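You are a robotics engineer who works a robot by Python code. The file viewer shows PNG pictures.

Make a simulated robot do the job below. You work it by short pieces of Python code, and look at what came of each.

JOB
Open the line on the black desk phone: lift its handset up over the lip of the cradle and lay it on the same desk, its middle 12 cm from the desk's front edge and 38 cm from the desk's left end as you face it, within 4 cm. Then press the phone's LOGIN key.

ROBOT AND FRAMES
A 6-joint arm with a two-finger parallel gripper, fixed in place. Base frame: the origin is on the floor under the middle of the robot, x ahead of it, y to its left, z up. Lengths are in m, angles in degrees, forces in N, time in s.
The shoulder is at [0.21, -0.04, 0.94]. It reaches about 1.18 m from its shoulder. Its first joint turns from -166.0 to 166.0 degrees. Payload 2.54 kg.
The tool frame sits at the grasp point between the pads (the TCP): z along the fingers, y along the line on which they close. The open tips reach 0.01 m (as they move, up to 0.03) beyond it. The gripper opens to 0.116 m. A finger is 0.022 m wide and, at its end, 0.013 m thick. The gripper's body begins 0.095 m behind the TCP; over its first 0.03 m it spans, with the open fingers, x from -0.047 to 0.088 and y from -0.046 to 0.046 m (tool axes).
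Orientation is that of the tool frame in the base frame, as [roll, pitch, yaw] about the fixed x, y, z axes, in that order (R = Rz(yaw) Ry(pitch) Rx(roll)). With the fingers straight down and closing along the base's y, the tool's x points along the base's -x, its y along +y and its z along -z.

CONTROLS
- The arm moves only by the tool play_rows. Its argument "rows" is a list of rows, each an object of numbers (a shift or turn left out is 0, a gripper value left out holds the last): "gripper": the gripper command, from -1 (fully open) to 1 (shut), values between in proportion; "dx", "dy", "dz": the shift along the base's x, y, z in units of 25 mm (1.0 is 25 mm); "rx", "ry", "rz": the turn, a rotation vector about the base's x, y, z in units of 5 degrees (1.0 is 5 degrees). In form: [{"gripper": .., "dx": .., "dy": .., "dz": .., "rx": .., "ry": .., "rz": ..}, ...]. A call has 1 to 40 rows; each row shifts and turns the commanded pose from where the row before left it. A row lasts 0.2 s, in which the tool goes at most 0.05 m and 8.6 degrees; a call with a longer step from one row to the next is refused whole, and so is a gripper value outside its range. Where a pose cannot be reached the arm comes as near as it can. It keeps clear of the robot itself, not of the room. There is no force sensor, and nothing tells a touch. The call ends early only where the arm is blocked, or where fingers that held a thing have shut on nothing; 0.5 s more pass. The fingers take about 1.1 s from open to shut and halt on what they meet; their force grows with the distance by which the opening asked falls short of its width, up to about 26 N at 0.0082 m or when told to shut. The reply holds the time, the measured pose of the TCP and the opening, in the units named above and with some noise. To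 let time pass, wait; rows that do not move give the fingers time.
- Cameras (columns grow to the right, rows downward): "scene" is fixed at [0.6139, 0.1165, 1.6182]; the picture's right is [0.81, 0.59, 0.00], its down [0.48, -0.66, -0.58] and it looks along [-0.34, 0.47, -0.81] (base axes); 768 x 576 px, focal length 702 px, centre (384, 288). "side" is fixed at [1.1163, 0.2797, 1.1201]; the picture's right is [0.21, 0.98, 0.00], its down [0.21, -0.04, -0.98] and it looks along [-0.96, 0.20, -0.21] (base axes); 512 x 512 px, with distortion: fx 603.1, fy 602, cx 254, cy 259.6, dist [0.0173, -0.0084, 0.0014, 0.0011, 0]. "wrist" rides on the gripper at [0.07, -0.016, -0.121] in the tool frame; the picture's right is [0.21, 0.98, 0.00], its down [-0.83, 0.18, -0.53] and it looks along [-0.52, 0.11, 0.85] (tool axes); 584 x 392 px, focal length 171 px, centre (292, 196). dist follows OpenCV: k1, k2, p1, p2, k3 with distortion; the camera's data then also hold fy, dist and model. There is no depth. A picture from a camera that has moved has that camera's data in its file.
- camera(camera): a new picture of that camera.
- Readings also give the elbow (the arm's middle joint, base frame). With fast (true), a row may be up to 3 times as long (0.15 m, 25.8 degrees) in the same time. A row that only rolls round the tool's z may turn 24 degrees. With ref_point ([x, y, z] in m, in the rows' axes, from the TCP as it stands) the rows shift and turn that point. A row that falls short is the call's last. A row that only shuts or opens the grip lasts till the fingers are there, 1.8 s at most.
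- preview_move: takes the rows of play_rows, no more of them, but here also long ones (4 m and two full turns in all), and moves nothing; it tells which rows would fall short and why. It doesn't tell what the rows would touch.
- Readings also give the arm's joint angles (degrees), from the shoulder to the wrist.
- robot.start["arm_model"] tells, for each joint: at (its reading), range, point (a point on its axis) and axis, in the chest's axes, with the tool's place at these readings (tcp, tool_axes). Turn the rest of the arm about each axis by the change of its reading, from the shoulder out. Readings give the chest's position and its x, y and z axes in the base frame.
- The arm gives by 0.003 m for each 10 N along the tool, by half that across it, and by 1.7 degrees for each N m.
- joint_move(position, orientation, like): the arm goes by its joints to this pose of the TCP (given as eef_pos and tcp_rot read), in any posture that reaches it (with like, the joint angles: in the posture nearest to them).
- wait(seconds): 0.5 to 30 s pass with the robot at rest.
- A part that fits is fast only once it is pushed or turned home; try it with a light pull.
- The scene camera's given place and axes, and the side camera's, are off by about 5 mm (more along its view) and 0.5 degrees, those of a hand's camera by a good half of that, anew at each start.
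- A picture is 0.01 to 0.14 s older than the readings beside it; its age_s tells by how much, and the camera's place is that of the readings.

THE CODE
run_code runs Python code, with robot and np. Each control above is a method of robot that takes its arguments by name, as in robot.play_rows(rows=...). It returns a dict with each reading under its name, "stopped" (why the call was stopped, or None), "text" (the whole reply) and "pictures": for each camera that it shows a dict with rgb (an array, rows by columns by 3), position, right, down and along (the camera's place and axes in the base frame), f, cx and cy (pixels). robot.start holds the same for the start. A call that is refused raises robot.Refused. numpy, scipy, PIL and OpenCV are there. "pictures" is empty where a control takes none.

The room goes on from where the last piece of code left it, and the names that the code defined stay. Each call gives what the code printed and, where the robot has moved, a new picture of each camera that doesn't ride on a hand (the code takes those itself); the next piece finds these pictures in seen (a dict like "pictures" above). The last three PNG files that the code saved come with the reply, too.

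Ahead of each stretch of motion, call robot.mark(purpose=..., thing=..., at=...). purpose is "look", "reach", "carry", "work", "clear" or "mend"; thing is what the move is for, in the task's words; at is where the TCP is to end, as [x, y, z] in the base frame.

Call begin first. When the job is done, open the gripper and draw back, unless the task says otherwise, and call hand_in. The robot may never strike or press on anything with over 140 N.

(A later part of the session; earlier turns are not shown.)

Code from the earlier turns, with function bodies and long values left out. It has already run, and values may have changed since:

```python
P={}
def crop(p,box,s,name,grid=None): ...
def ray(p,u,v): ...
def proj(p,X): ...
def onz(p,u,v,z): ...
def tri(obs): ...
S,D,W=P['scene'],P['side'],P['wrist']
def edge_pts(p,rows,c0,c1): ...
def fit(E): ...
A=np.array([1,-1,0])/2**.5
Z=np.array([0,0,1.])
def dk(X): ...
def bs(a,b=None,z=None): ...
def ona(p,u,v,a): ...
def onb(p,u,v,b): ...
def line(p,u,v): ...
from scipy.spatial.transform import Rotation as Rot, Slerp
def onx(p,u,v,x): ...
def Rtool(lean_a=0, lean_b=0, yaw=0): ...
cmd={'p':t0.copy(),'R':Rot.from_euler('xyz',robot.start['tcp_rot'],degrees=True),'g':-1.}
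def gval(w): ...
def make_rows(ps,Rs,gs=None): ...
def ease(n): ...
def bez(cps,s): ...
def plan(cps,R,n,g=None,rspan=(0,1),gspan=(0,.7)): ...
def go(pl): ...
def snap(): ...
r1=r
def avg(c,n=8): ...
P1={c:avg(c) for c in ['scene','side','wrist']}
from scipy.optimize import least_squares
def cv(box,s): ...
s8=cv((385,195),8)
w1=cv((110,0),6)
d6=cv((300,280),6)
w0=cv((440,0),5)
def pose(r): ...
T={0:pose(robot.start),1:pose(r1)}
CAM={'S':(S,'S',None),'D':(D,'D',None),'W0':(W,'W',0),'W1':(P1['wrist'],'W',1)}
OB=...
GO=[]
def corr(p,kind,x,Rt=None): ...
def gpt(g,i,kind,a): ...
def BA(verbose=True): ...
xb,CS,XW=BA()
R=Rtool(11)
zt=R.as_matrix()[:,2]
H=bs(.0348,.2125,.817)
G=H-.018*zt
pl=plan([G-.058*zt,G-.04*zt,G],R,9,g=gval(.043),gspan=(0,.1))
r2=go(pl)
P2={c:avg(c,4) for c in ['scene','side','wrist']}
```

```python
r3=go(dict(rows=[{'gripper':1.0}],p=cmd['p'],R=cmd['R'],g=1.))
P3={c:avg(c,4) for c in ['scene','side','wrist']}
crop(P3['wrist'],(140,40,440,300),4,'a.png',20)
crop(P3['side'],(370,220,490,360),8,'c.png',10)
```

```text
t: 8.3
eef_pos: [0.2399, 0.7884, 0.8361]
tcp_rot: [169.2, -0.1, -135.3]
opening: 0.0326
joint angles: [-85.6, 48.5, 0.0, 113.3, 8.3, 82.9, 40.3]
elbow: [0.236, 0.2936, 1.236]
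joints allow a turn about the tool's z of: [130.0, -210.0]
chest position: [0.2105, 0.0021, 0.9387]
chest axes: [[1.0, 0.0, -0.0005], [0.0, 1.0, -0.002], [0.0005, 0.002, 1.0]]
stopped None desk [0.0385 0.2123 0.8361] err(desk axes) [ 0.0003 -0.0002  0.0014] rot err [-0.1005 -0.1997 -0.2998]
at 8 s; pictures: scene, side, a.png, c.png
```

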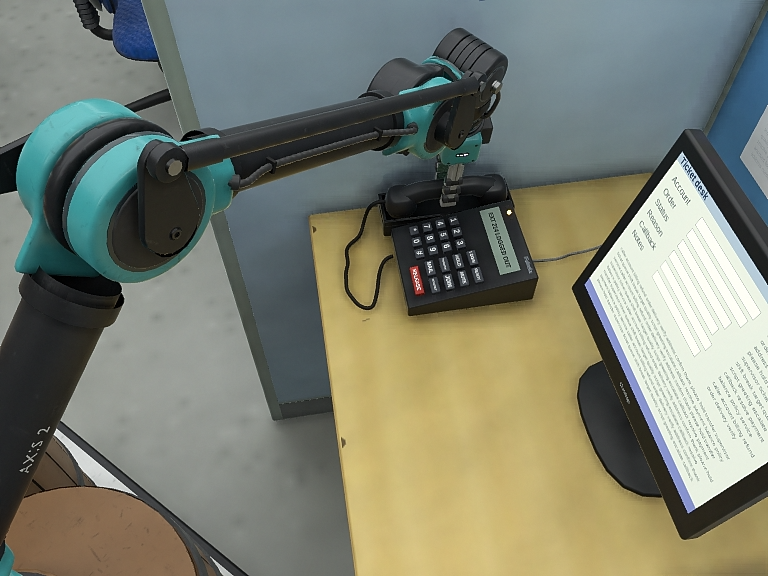

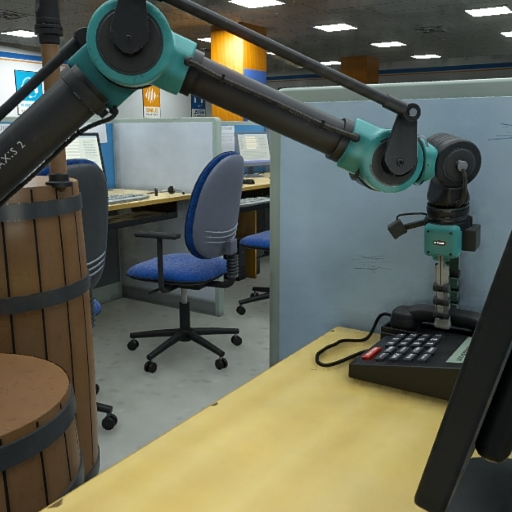

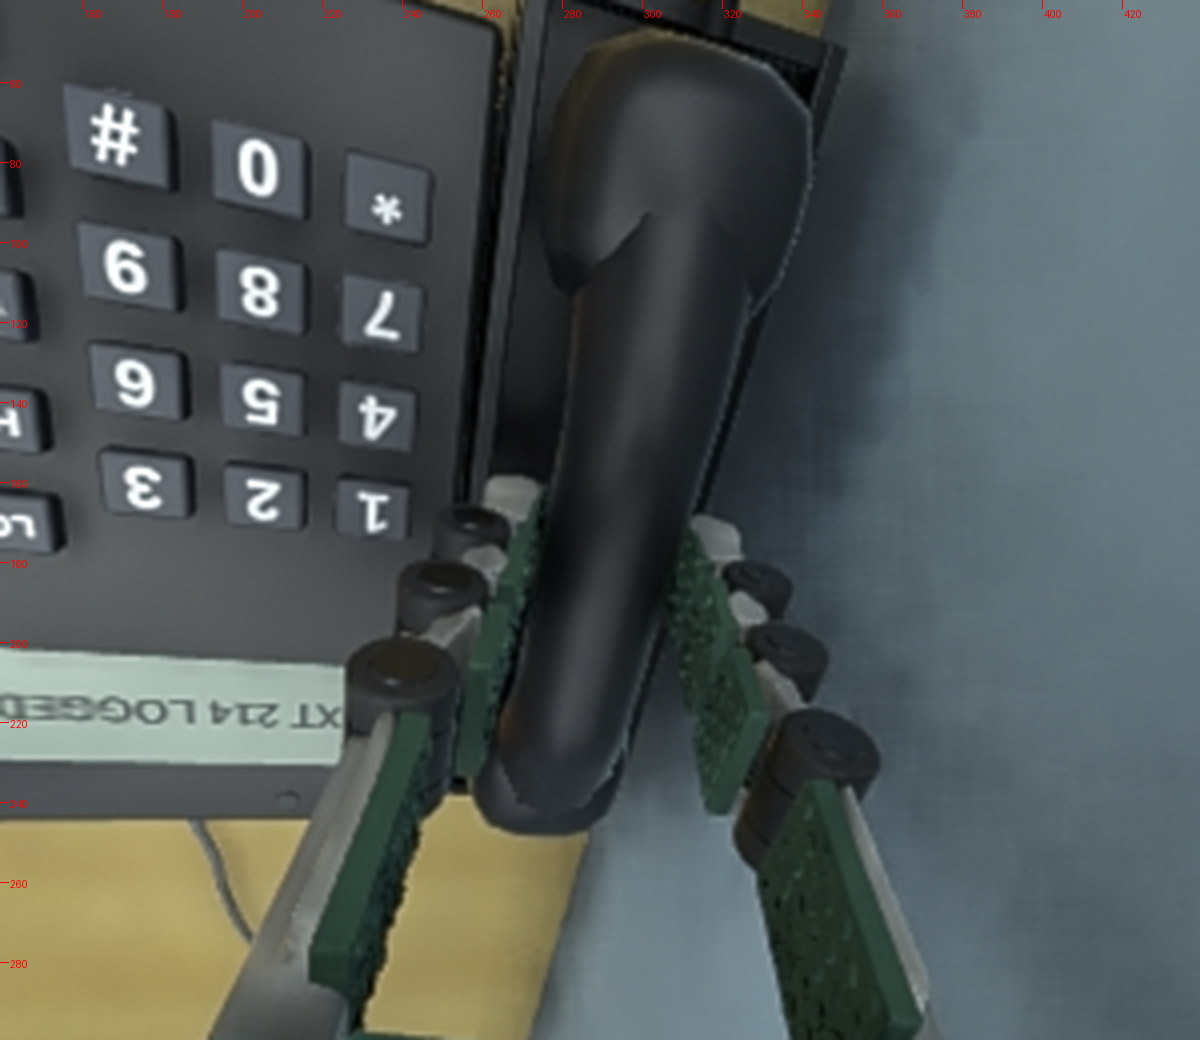

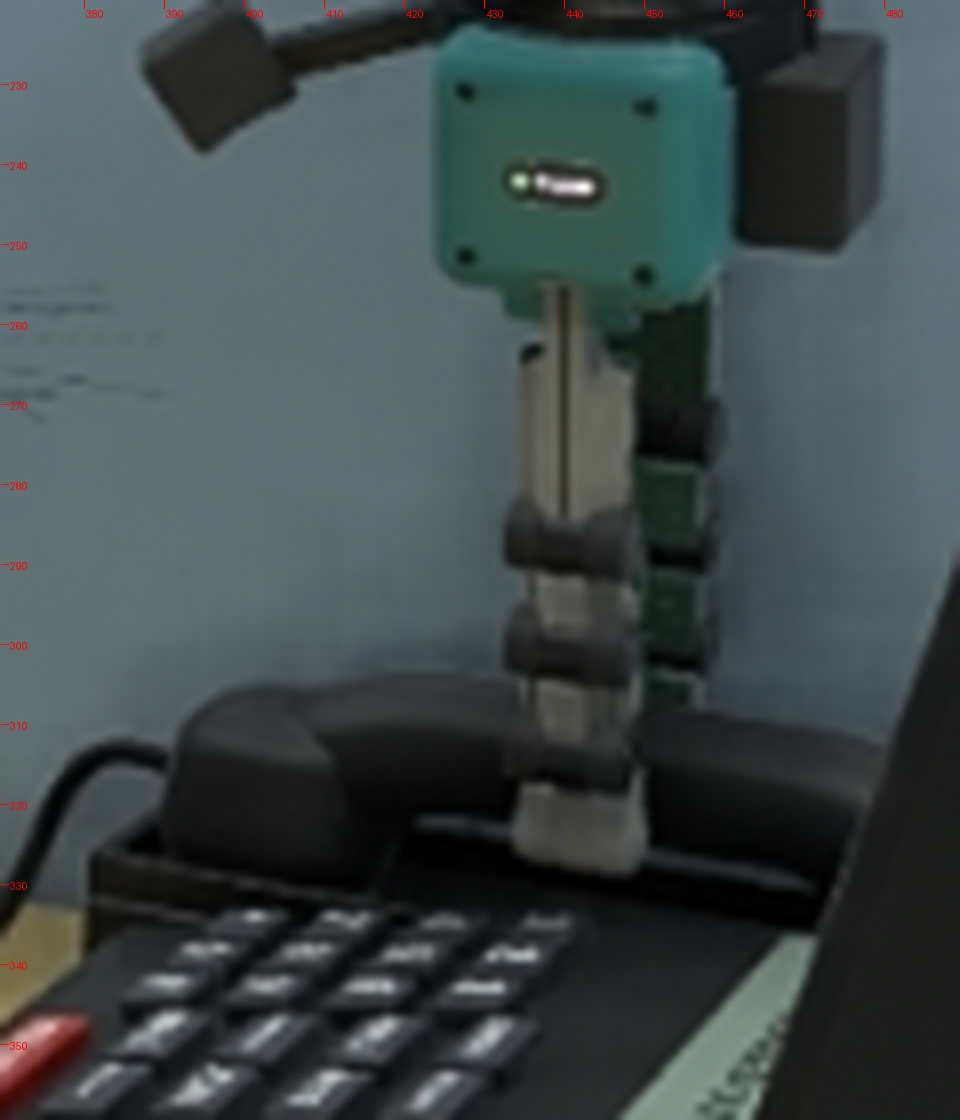

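```python
def poly(segs,s):
    from math import comb
    cs=[]
    for cps in segs:
        n=len(cps)-1;t=np.linspace(0,1,200)
        cs.append(sum(comb(n,i)*((1-t)**(n-i)*t**i)[:,None]*np.array(cps[i]) for i in range(n+1)))
    c=np.concatenate(cs);l=np.r_[0,np.cumsum(np.linalg.norm(np.diff(c,axis=0),axis=1)+1e-12)];l/=l[-1]
    return np.stack([np.interp(s,l,c[:,k]) for k in range(3)],1)
def plan2(segs,R,n,g=None,rspan=(0,1),gspan=(0,.7)):
    s=ease(n);ps=poly(segs,s)
    u=np.clip((s-rspan[0])/(rspan[1]-rspan[0]),0,1);u=u*u*(3-2*u)
    Rs=Slerp([0,1],Rot.concatenate([cmd['R'],R]))(u)
    t=np.arange(1,n+1)/n
    gs=None if g is None else cmd['g']+(g-cmd['g'])*np.clip((t-gspan[0])/(gspan[1]-gspan[0]),0,1)
    return dict(rows=make_rows(ps,Rs,gs),p=ps[-1],R=R,g=cmd['g'] if g is None else g,ps=ps)
p0=cmd['p'];up=p0+.042*Z+.001*A
segs=[[p0,up],[up,up+.05*Z+.005*A,bs(.12,.19,.935),bs(.376,.116,.945),bs(.376,.116,.832)]]
Rp=Rtool(0,0,-25)
pl=plan2(segs,Rp,22,rspan=(.14,.92))
print(dk(pl['ps']));print(robot.preview_move(rows=pl['rows'])['text'])
```

```text
[[0.0383 0.2125 0.837 ]
 [0.0385 0.2125 0.8438]
 [0.0387 0.2125 0.8551]
 [0.0391 0.2125 0.8705]
 [0.0427 0.2118 0.8893]
 [0.0581 0.2077 0.9051]
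 [0.081  0.2013 0.9149]
 [0.1076 0.1937 0.9208]
 [0.1365 0.1853 0.9241]
 [0.1667 0.1766 0.9253]
 [0.1976 0.1677 0.9247]
 [0.2284 0.1588 0.9223]
 [0.2583 0.1501 0.918 ]
 [0.2867 0.1419 0.9117]
 [0.3126 0.1343 0.9032]
 [0.3351 0.1278 0.8926]
 [0.3532 0.1226 0.8798]
 [0.3658 0.119  0.8656]
 [0.3727 0.117  0.852 ]
 [0.3753 0.1162 0.8411]
 [0.376  0.116  0.8343]
 [0.376  0.116  0.832 ]]
every row is in reach
at 8 s; pictures: scene, side
```

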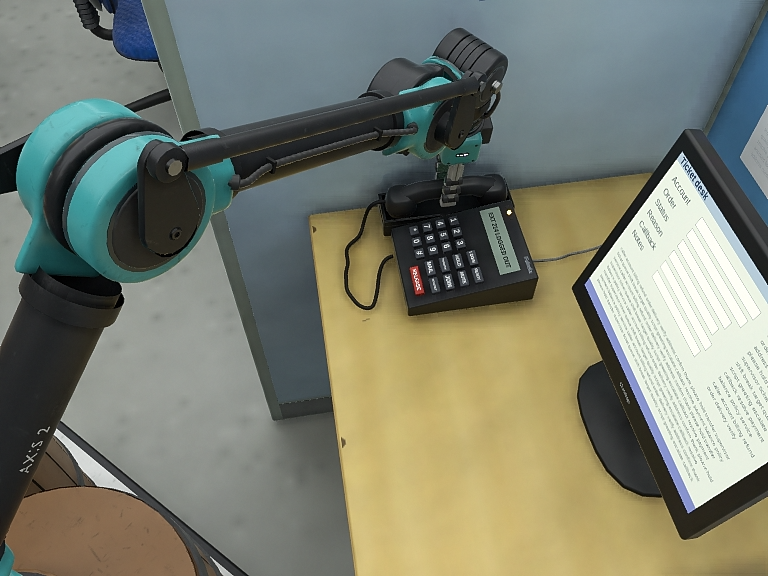

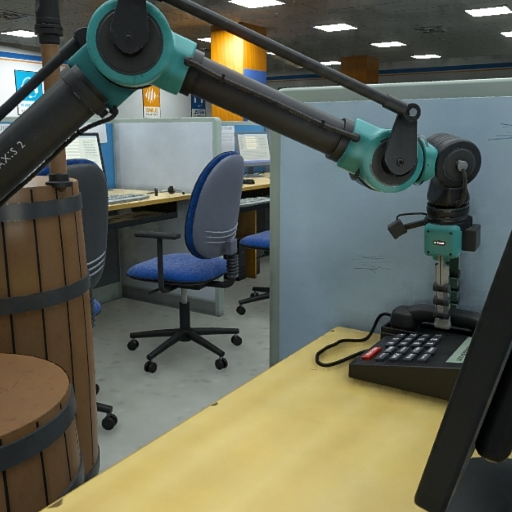

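```python
robot.mark(purpose="carry",thing="handset",at=bs(.376,.116,.81).tolist())
r4=go(pl)
P4={c:avg(c,4) for c in ['scene','side','wrist']}
crop(P4['wrist'],(0,0,584,392),2,'a.png',50)
crop(P4['scene'],(290,160,600,480),4,'b.png',20)
crop(P4['side'],(210,280,480,460),5,'c.png',10)
```

```text
t: 13.1
eef_pos: [0.4103, 0.4802, 0.8326]
tcp_rot: [180.0, 0.0, -160.3]
opening: 0.0302
joint angles: [-69.0, 22.5, 0.0, 133.5, 0.1, 89.9, 49.1]
elbow: [0.2689, 0.12, 1.3518]
joints allow a turn about the tool's z of: [120.0, -220.0]
chest position: [0.2123, 0.0005, 0.9383]
chest axes: [[1.0, 0.0, -0.0006], [0.0, 1.0, -0.0012], [0.0006, 0.0012, 1.0]]
stopped None desk [0.377  0.1149 0.8326] err(desk axes) [ 0.001  -0.0011  0.0006] rot err [ 0.   0.  -0.3]
at 13 s; pictures: scene, side, a.png, b.png, c.png
```

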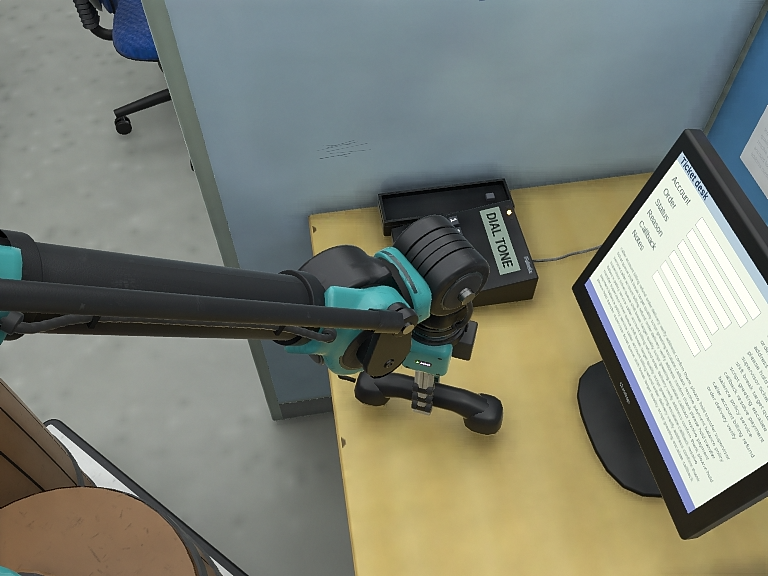

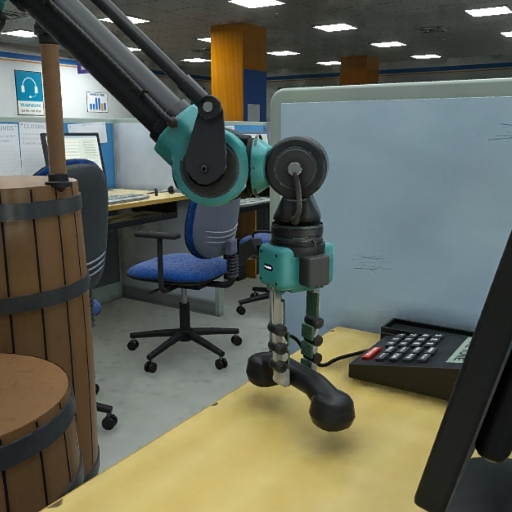

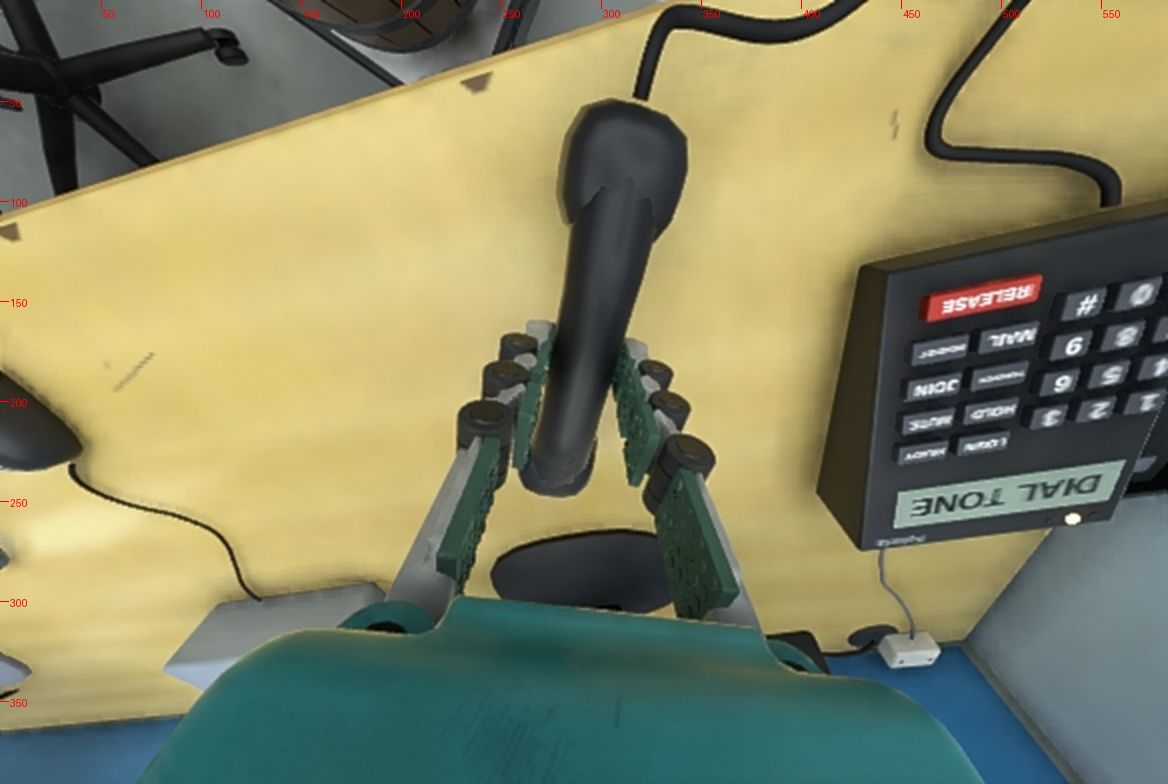

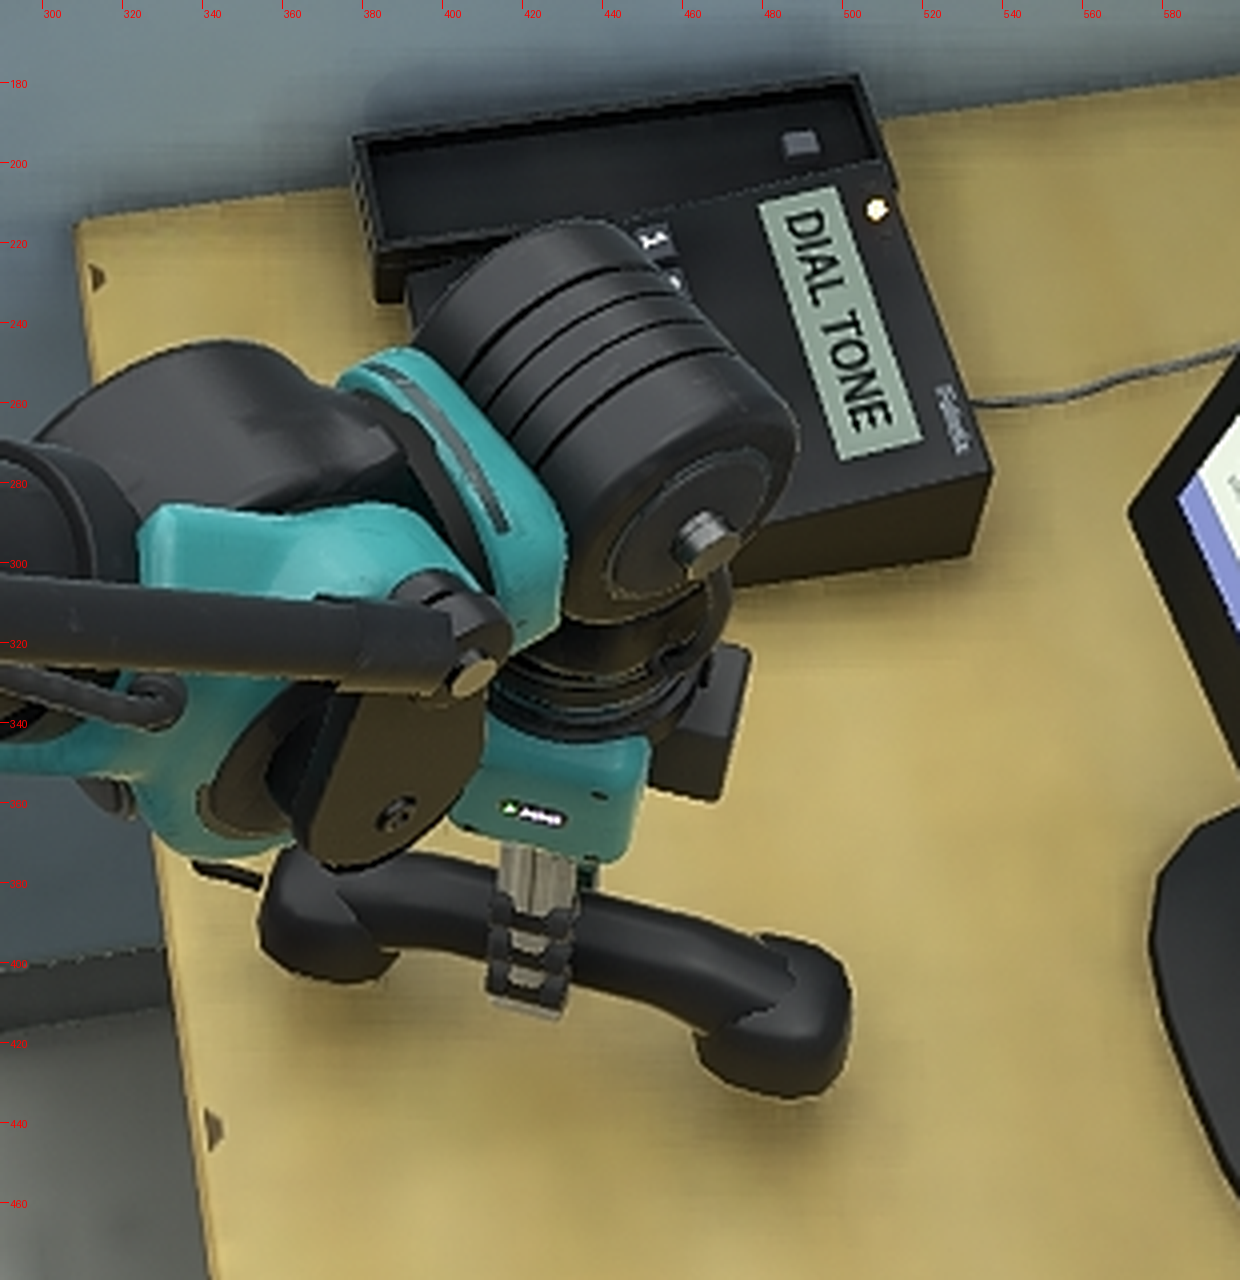

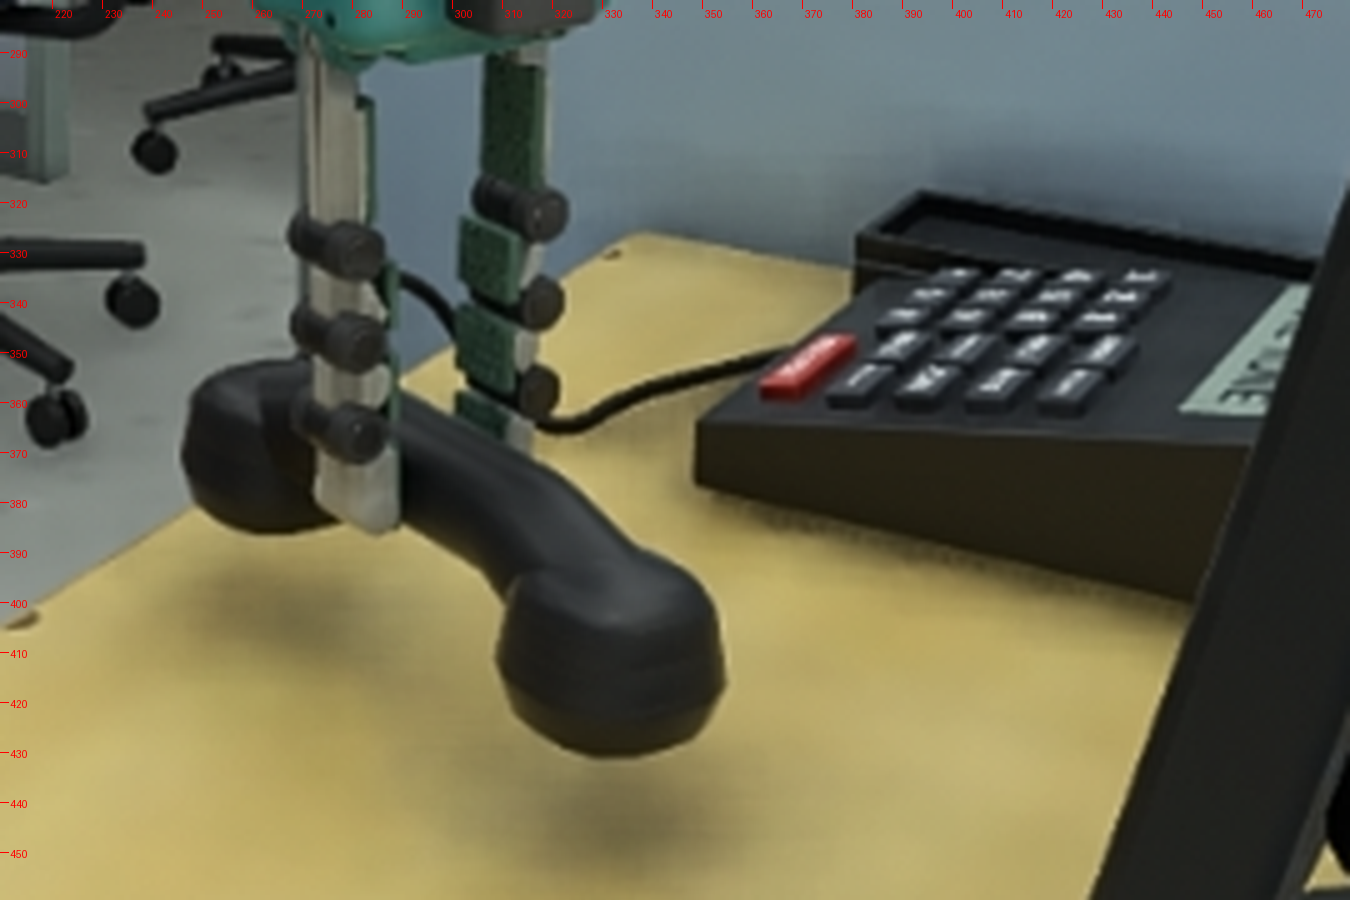

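```python
crop(P4['wrist'],(400,40,584,290),5,'a.png',10)
crop(P2['wrist'],(0,0,280,260),5,'b.png',10)
crop(P4['side'],(240,230,350,400),7,'c.png',10)
```

```text
at 13 s; pictures: a.png, b.png, c.png
```

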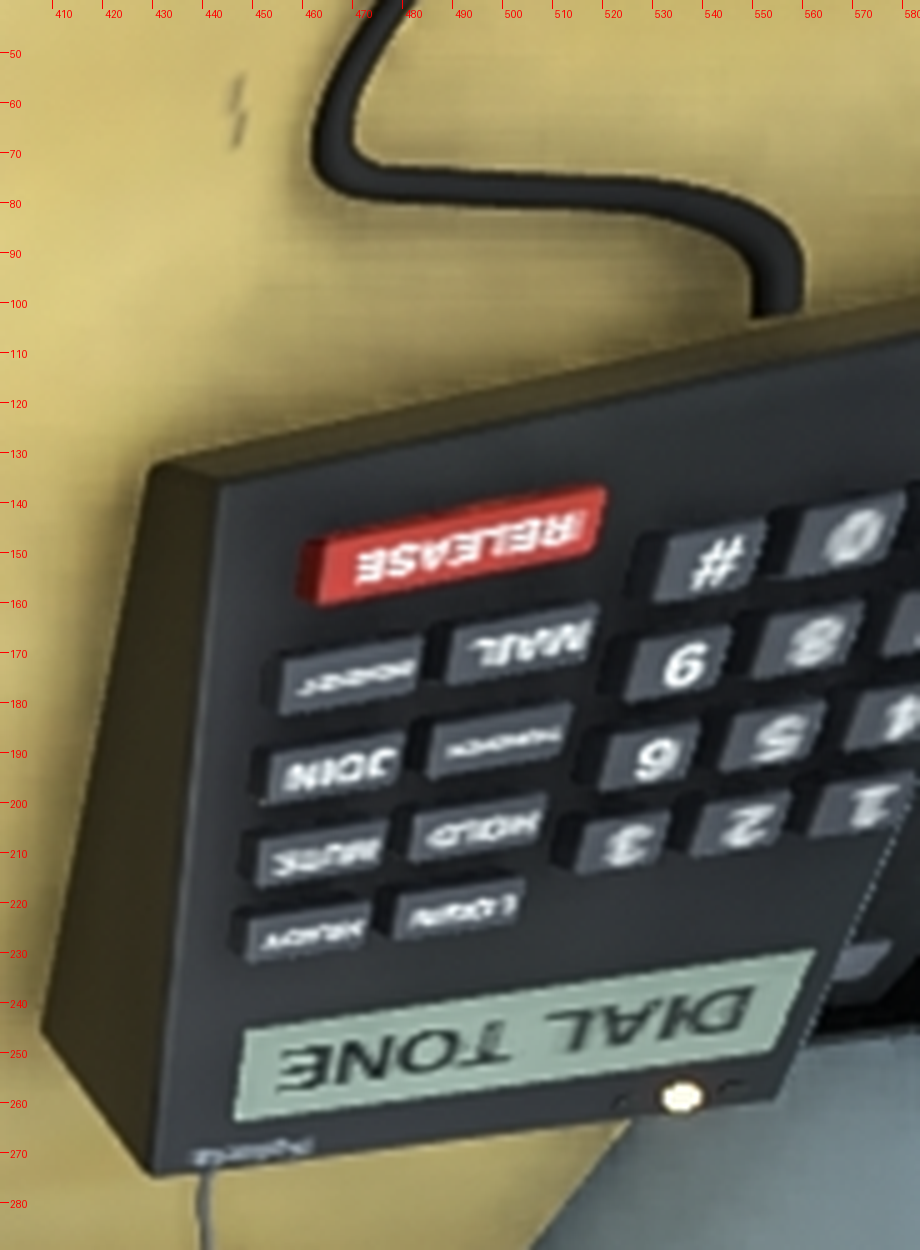

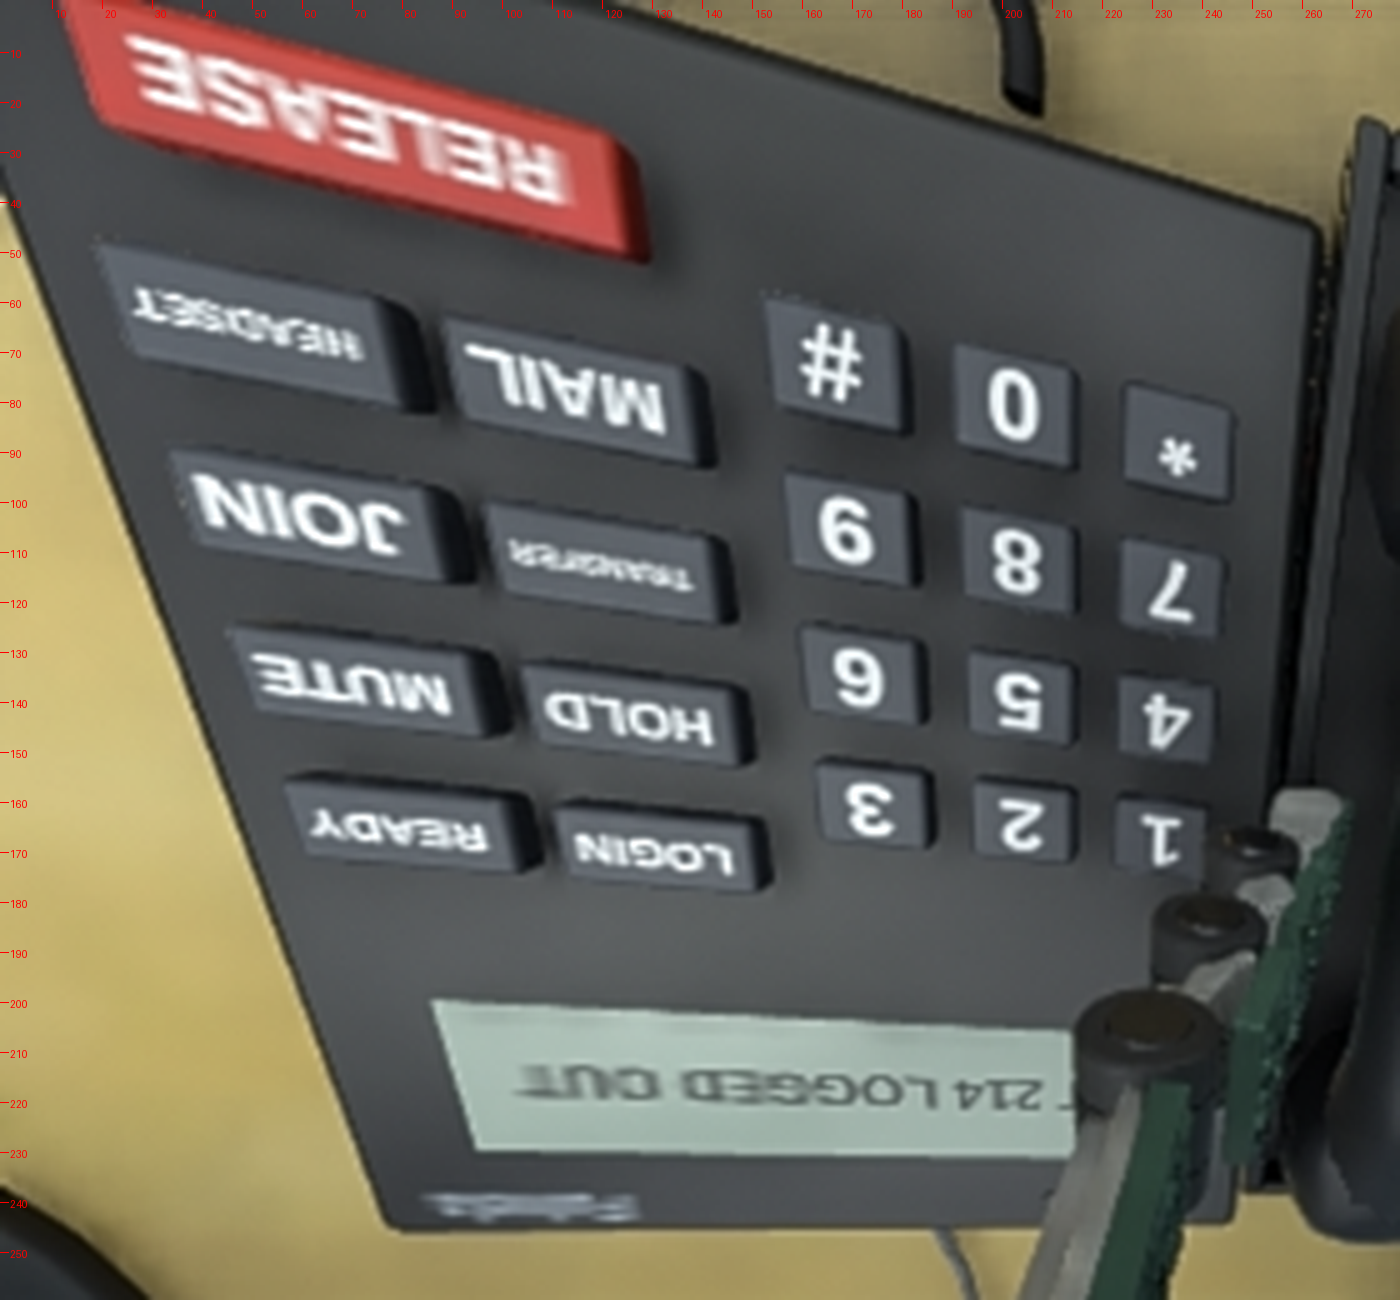

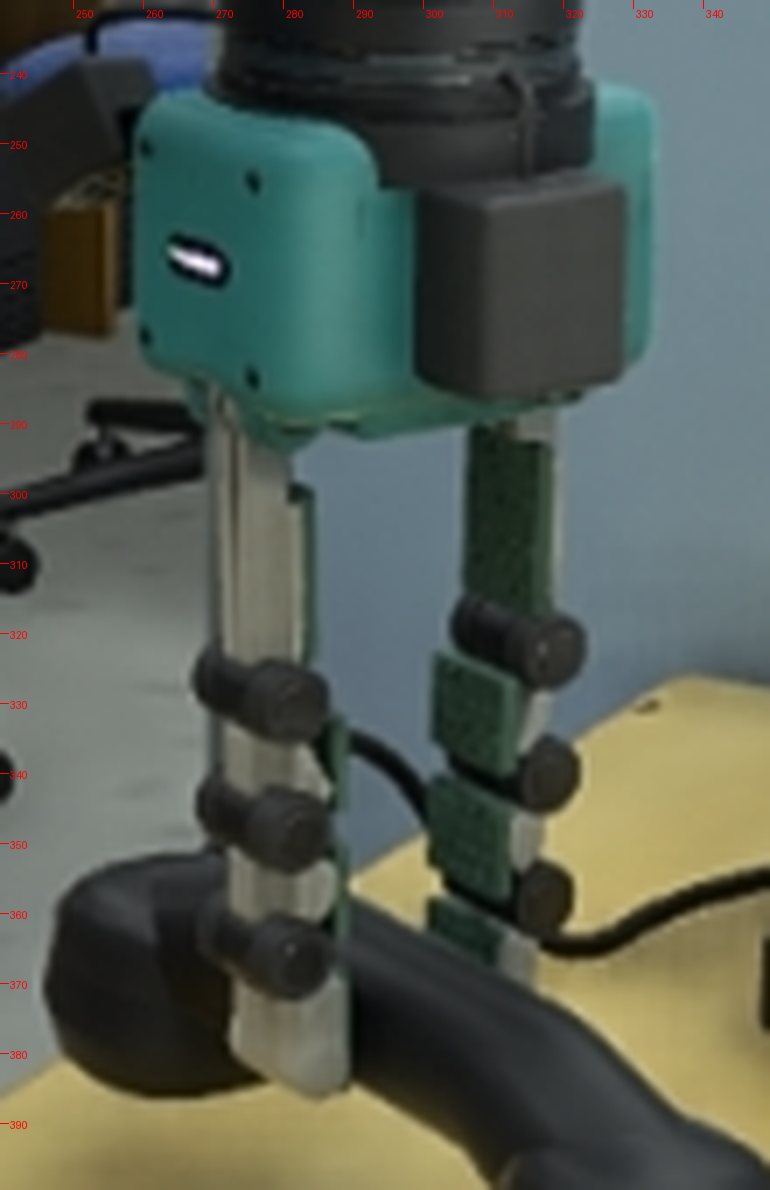

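```python
T[2]=pose(r2);T[3]=pose(r4)
CAM['W2']=(P2['wrist'],'W',2);CAM['W4']=(P4['wrist'],'W',3)
w4=cv((400,40),5);w2=cv((0,0),5);d7=cv((240,230),7);s4=cv((290,160),4)
for n,xy in {'fr_bot':(149,466),'fr_top':(219,487),'br_top':(152,1178),'br_bot':(40,1028),'led':(682,1097),'login':(461,910),'ready':(309,933),'hold':(480,829),'mute':(323,855),'join':(336,769),'mail':(524,644),'red':(465,546),'scratch':(238,112),'hash':(717,562),'three':(626,844),'one':(872,805),'zero':(853,536),'eight':(815,641),'lcd1':(245,1029),'lcd2':(233,1122),'lcd3':(767,1053)}.items(): OB[n]['W4']=w4(*xy)
OB['chip2']['W4']=(238,40.5)
for n,xy in {'fl_top':(1320,222),'br_top':(388,1232),'login':(652,852),'ready':(400,830),'hold':(629,717),'mute':(354,685),'join':(304,519),'mail':(570,392),'hash':(831,362),'three':(870,808),'one':(1160,840),'star':(1177,457),'zero':(1013,404),'eight':(1017,562),'lcd1':(431,999),'lcd2':(477,1150),'crad_fr':(1358,115)}.items(): OB[n]['W2']=w2(*xy)
for k,xy in enumerate([(295,703),(295,832),(295,959)]): GO.append(('D',3,'k',(k,-1,-1),d7(*xy)))
for k,xy in enumerate([(557,650),(551,775),(545,899)]): GO.append(('D',3,'k',(k,1,-1),d7(*xy)))
for a,xy in zip([(1,0),(-1,0),(1,1),(-1,1)],[(146,148),(253,180),(146,337),(253,377)]): GO.append(('D',3,'s',a,d7(*xy)))
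for a,xy in zip([(-1,0),(1,1),(-1,1)],[(600,796),(467,828),(591,859)]): GO.append(('S',3,'s',a,s4(*xy)))
d8=cv((370,220),8);s8b=cv((370,130),8)
for a,xy in zip([(1,0),(-1,0),(1,1),(-1,1)],[(466,97),(646,114),(466,263),(644,280)]): GO.append(('D',2,'s',a,d8(*xy)))
for a,xy in zip([(-1,0),(1,1),(-1,1)],[(852,128),(627,272),(821,249)]): GO.append(('S',2,'s',a,s8b(*xy)))
xb,CS,XW=BA()
# cup bottom rim fit
d5=cv((210,280),5)
tp,tR,_=T[3]
rimD_far=[d5(*xy) for xy in [(545,737),(570,751),(612,759),(660,752),(695,735)]]
rimS_far=[s4(*xy) for xy in [(730,1082),(760,1095),(790,1099),(820,1091)]]
rimD_near=[d5(*xy) for xy in [(215,521),(240,531),(275,535),(315,530)]]
rimS_near=[s4(*xy) for xy in [(305,977),(330,982),(355,983),(378,977)]]
for nm,rd,rs in [('far',rimD_far,rimS_far),('near',rimD_near,rimS_near)]:
    def f(x):
        return [np.linalg.norm(((onz(CS[c],u,v,x[2])-tp)@tR)[:2]-x[:2])-x[3] for c,l in [('D',rd),('S',rs)] for u,v in l]+[x[1]*.3]
    s=least_squares(f,[-.07 if nm=='far' else .07,0,.775,.02]);print(nm,s.x,s.fun)
```

```text
rms 0.6526169218801026 max 4.610867842716971
[[-0.0009  0.0056  0.0046  0.0088 -0.0047  0.0046]
 [-0.0044  0.0014  0.0043  0.003   0.0015  0.0026]
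 [ 0.0006  0.0002  0.0035  0.0019  0.0016  0.0001]]
[ 0.0111  0.0136  0.0244  0.0171 -0.0424 -0.1428 -0.1088 -0.0162  0.0003
  0.0016 -0.0001  0.0035 -0.      0.001  -0.0002]
corner [-0.0066 -0.0041  0.7492] [0.1, 0.1]
fr_bot [0.22   0.1212 0.7551] [0.3, 0.3, 0.3, 0.1]
fr_top [0.2196 0.1213 0.7749] [0.8, 0.1, 0.2, 0.4, 0.1]
fl_top [0.0681 0.1208 0.7758] [0.6, 1.2, 0.2, 0.3]
br_top [0.2194 0.3074 0.8079] [0.4, 0.5, 0.0, 0.4, 0.2]
br_bot [0.2175 0.3099 0.7521] [0.3, 0.2, 0.3]
led [0.093  0.2991 0.8092] [0.2, 0.3, 0.1]
login [0.163  0.2254 0.8015] [0.1, 1.4, 0.3, 0.2, 0.2, 0.4]
ready [0.1947 0.2256 0.8008] [0.2, 0.2, 0.4, 0.2, 0.1, 0.1]
hold [0.1629 0.2046 0.7976] [0.1, 1.2, 0.3, 0.1, 0.1, 0.2]
mute [0.1948 0.2049 0.7975] [0.1, 0.4, 0.2, 0.2, 0.1, 0.0]
join [0.1949 0.1839 0.7937] [0.2, 0.1, 0.5, 0.3, 0.3, 0.3]
mail [0.1629 0.1628 0.7901] [0.1, 0.1, 0.6, 0.3, 0.3, 0.4]
red [0.179  0.1395 0.7863] [0.5, 0.4, 0.6, 0.3, 0.4]
scratch [0.2133 0.0586 0.7507] [0.4, 0.2, 0.3, 0.2]
chip [0.0272 0.0008 0.7511] [0.0, 0.0]
chip2 [0.3985 0.0014 0.7507] [0.6, 0.5, 0.3, 0.3]
hash [0.1319 0.1527 0.7887] [0.4, 0.2, 0.1, 0.1, 0.3, 0.1]
three [0.1319 0.2143 0.7994] [0.1, 0.4, 0.5, 0.2, 0.2, 0.2]
one [0.0862 0.2139 0.8   ] [0.2, 0.3, 0.1, 0.2, 0.2]
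star [0.0863 0.1545 0.7893] [0.1, 0.1, 0.2, 0.1]
zero [0.1091 0.1525 0.7887] [0.0, 0.1, 0.2, 0.1, 0.1, 0.3]
eight [0.109  0.1732 0.7924] [0.1, 0.2, 0.1, 0.2, 0.2, 0.1]
lcd1 [0.2013 0.2575 0.8011] [0.2, 0.5, 0.1, 0.3, 0.1, 0.2]
lcd2 [0.2013 0.2876 0.8064] [0.2, 0.5, 0.2, 0.4, 0.4]
lcd3 [0.0764 0.2877 0.8067] [0.2, 0.5, 0.5]
crad_fr [0.0649 0.1104 0.7891] [0.9, 0.6, 0.3, 0.4]
crad_fl [0.0027 0.1099 0.7899] [0.1, 0.1]
monbl [0.2711 0.3336 0.8454] [0.1, 0.2]
p1 [-0.0103  0.0231  0.8671] [0.0, 0.0]
p2 [-0.009   0.1018  0.875 ] [0.1, 2.3, 0.3]
p4 [-0.0097  0.0972  0.8875] [0.1, 1.3, 0.2]
[1.0, 0.3, 0.4, 0.9, 0.6, 1.4, 0.9, 0.7, 0.9, 1.1, 1.1, 1.0, 0.7, 0.4, 0.9, 0.6, 0.4, 0.5, 1.6, 0.6, 0.7, 0.1, 0.5, 0.3, 0.2, 0.3, 0.2, 0.3, 0.2, 0.5, 0.2, 0.6, 0.4, 0.4, 0.9, 0.4, 0.3, 0.4, 0.3, 0.1, 0.9, 0.5, 0.3, 0.5, 0.4, 0.3, 0.5, 0.6, 0.5]
far [-0.0771 -0.0005  0.7781  0.02  ] [-0.0002  0.0005  0.0005 -0.0009  0.0001  0.0006 -0.001  -0.0005  0.0009
 -0.0001]
near [ 0.069  -0.001   0.7784  0.0196] [ 0.0005  0.0003  0.     -0.0005  0.0003 -0.0012 -0.0004  0.001  -0.0003]
at 13 s; pictures: none, as the robot has not moved
```

```python
tgt=bs(.376,.116,.8038)
robot.mark(purpose="carry",thing="handset",at=tgt.tolist())
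r5=go(plan([tgt],cmd['R'],5))
P5={c:avg(c,4) for c in ['scene','side','wrist']}
crop(P5['side'],(210,280,480,470),5,'c.png',10)
crop(P5['wrist'],(0,0,584,392),2,'a.png',50)
```

```text
t: 14.3
eef_pos: [0.4108, 0.4819, 0.8069]
tcp_rot: [179.7, -0.1, -160.2]
opening: 0.0302
joint angles: [-68.9, 25.1, 0.0, 137.2, 0.3, 89.7, 49.0]
elbow: [0.277, 0.133, 1.3446]
joints allow a turn about the tool's z of: [120.0, -220.0]
chest position: [0.2122, 0.0003, 0.9383]
chest axes: [[1.0, 0.0, -0.0005], [0.0, 1.0, -0.0011], [0.0005, 0.0011, 1.0]]
stopped None desk [0.3761 0.1165 0.8069] err(desk axes) [0.0001 0.0005 0.0031] rot err [ 0.0367  0.3141 -0.2003]
at 14 s; pictures: scene, side, c.png, a.png
```

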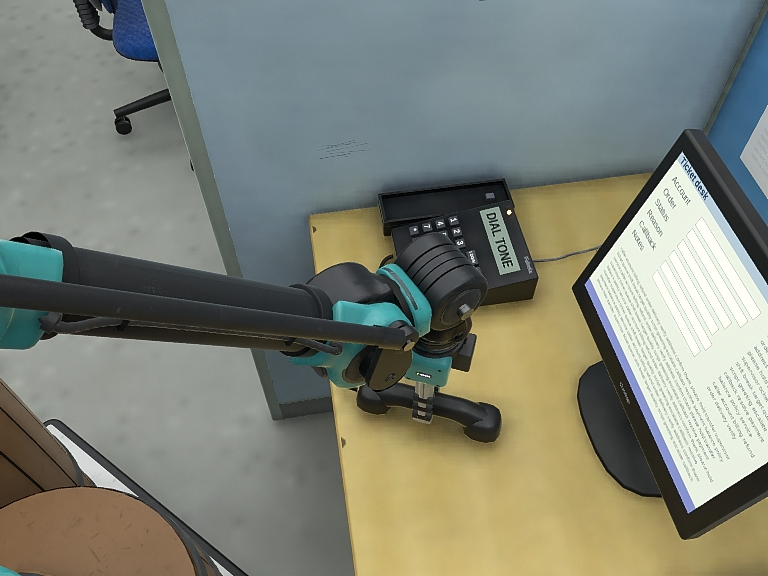

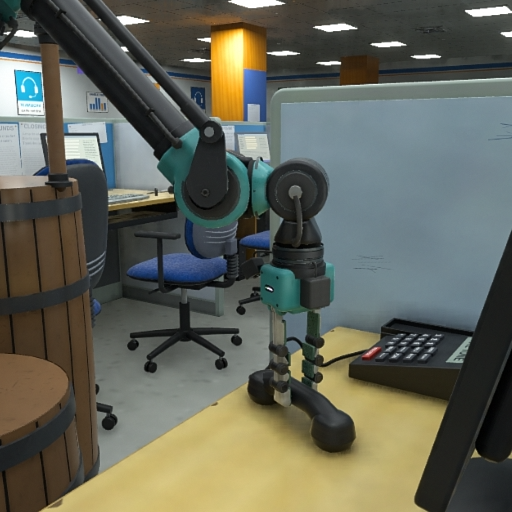

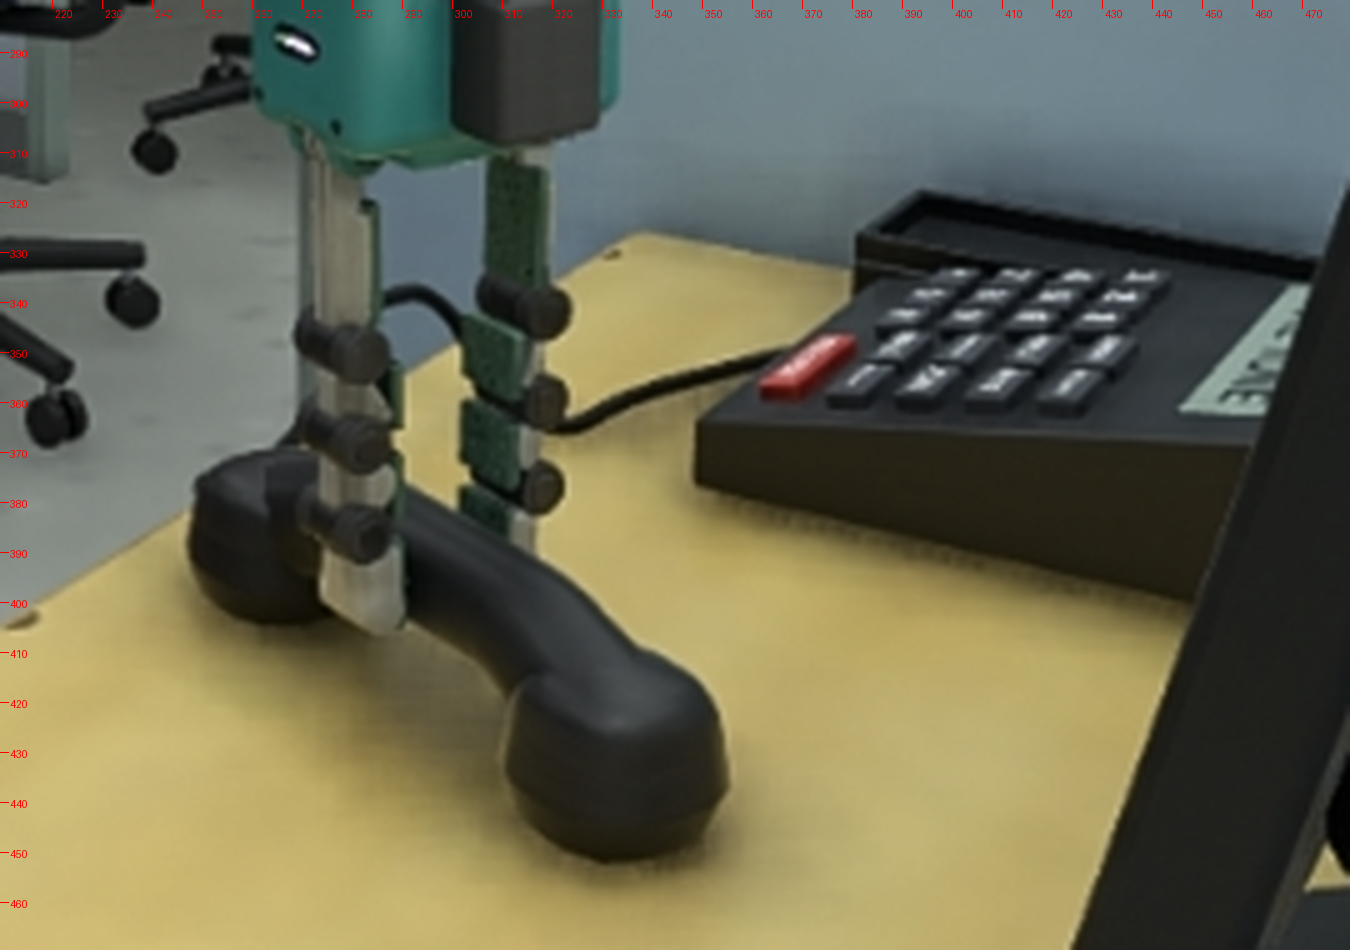

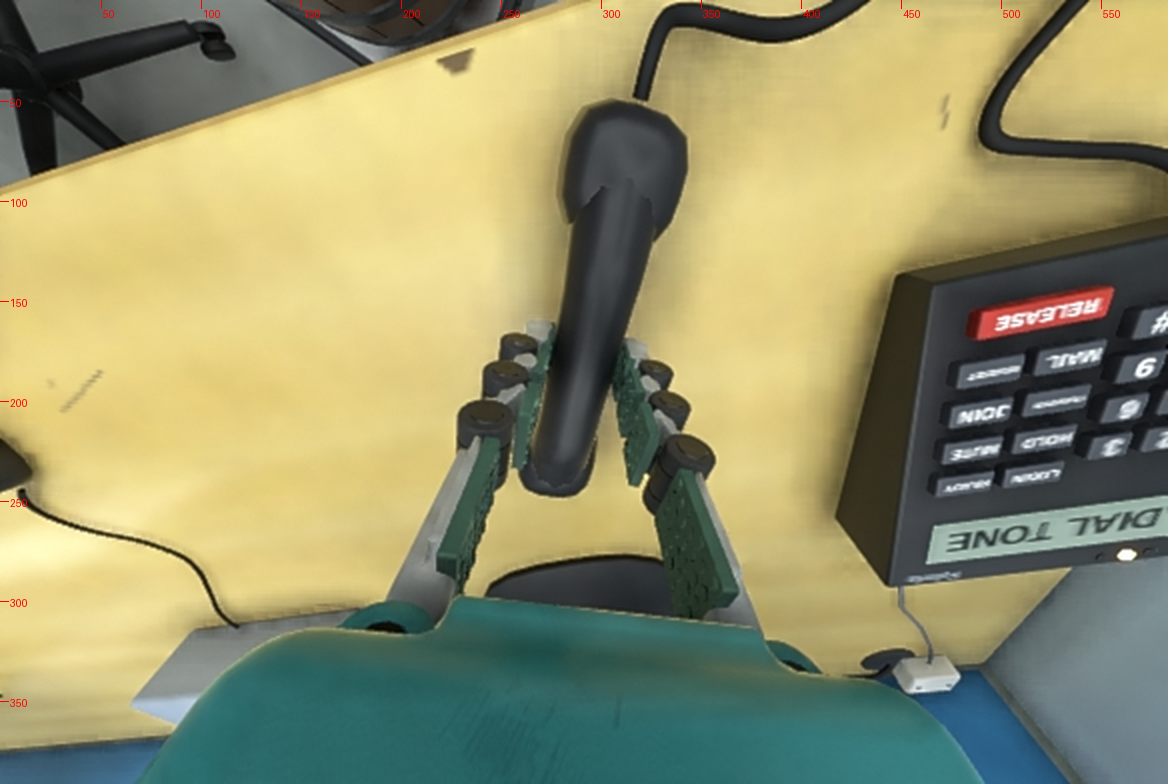

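```python
Rk=Rtool(0,10);nk=-Rk.as_matrix()[:,2]
K=bs(.161,.229,.802);pre=K+nk*(.0265+.018)
p0=cmd['p'];up=p0+.042*Z
segs=[[p0,up],[up,up+.05*Z,bs(.29,.16,.90),pre+nk*.06,pre]]
print(robot.preview_move(rows=plan2(segs,Rk,17,rspan=(.14,.9))['rows'])['text'])
robot.mark(purpose="clear",thing="handset",at=p0.tolist())
r=go(dict(rows=[{'gripper':gval(.06)}],p=cmd['p'],R=cmd['R'],g=gval(.06)))
assert r['opening']>.05
robot.mark(purpose="reach",thing="LOGIN key",at=pre.tolist())
pl=plan2(segs,Rk,17,g=1.,rspan=(.14,.9),gspan=(.35,.72))
print(np.c_[dk(pl['ps']),[x['gripper'] for x in pl['rows']]])
r6=go(pl)
P6={c:avg(c,6) for c in ['scene','side','wrist']}
crop(P6['wrist'],(200,100,380,260),7,'a.png',10)
crop(P6['scene'],(420,180,540,300),9,'b.png',10)
crop(P6['side'],(385,270,475,375),10,'c.png',10)
```

```text
every row is in reach
t: 15.3
eef_pos: [0.4104, 0.4809, 0.8045]
tcp_rot: [-179.9, 0.0, -160.0]
opening: 0.0597
joint angles: [-69.0, 25.4, 0.0, 137.5, -0.1, 90.0, 49.2]
elbow: [0.277, 0.1423, 1.3429]
joints allow a turn about the tool's z of: [120.0, -220.0]
chest position: [0.2123, 0.0004, 0.9383]
chest axes: [[1.0, 0.0, -0.0006], [0.0, 1.0, -0.0012], [0.0006, 0.0012, 1.0]]
stopped None desk [0.3765 0.1155 0.8045] err(desk axes) [ 0.0005 -0.0005  0.0007] rot err [-0.0423 -0.0906  0.    ]
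[[ 0.376   0.116   0.8065 -0.0345]
 [ 0.376   0.116   0.8146 -0.0345]
 [ 0.376   0.116   0.8278 -0.0345]
 [ 0.376   0.116   0.8457 -0.0345]
 [ 0.3692  0.1194  0.8657 -0.0345]
 [ 0.3505  0.1284  0.8795 -0.0263]
 [ 0.3266  0.1397  0.8874  0.1382]
 [ 0.3005  0.1518  0.8918  0.3027]
 [ 0.2736  0.1641  0.8935  0.4671]
 [ 0.2472  0.1762  0.8929  0.6316]
 [ 0.2222  0.1877  0.89    0.7961]
 [ 0.2     0.1982  0.8848  0.9605]
 [ 0.1817  0.2073  0.877   1.    ]
 [ 0.1689  0.2144  0.8669  1.    ]
 [ 0.1627  0.2188  0.8562  1.    ]
 [ 0.1611  0.2208  0.8485  1.    ]
 [ 0.161   0.2213  0.8458  1.    ]]
t: 19.0
eef_pos: [0.3331, 0.7077, 0.8462]
tcp_rot: [-180.0, 9.8, -135.3]
opening: 0.0
joint angles: [-82.7, 38.9, 0.0, 119.8, -6.3, 82.2, 38.5]
elbow: [0.2451, 0.2376, 1.2859]
joints allow a turn about the tool's z of: [130.0, -210.0]
chest position: [0.2108, 0.0022, 0.9391]
chest axes: [[1.0, 0.0, -0.0005], [-0.0001, 1.0, -0.0019], [0.0005, 0.0019, 1.0]]
stopped None desk [0.1615 0.2212 0.8462] err(desk axes) [ 0.0005 -0.0001  0.0004] rot err [-0.2     0.0005 -0.3   ]
at 19 s; pictures: scene, side, a.png, b.png, c.png
```

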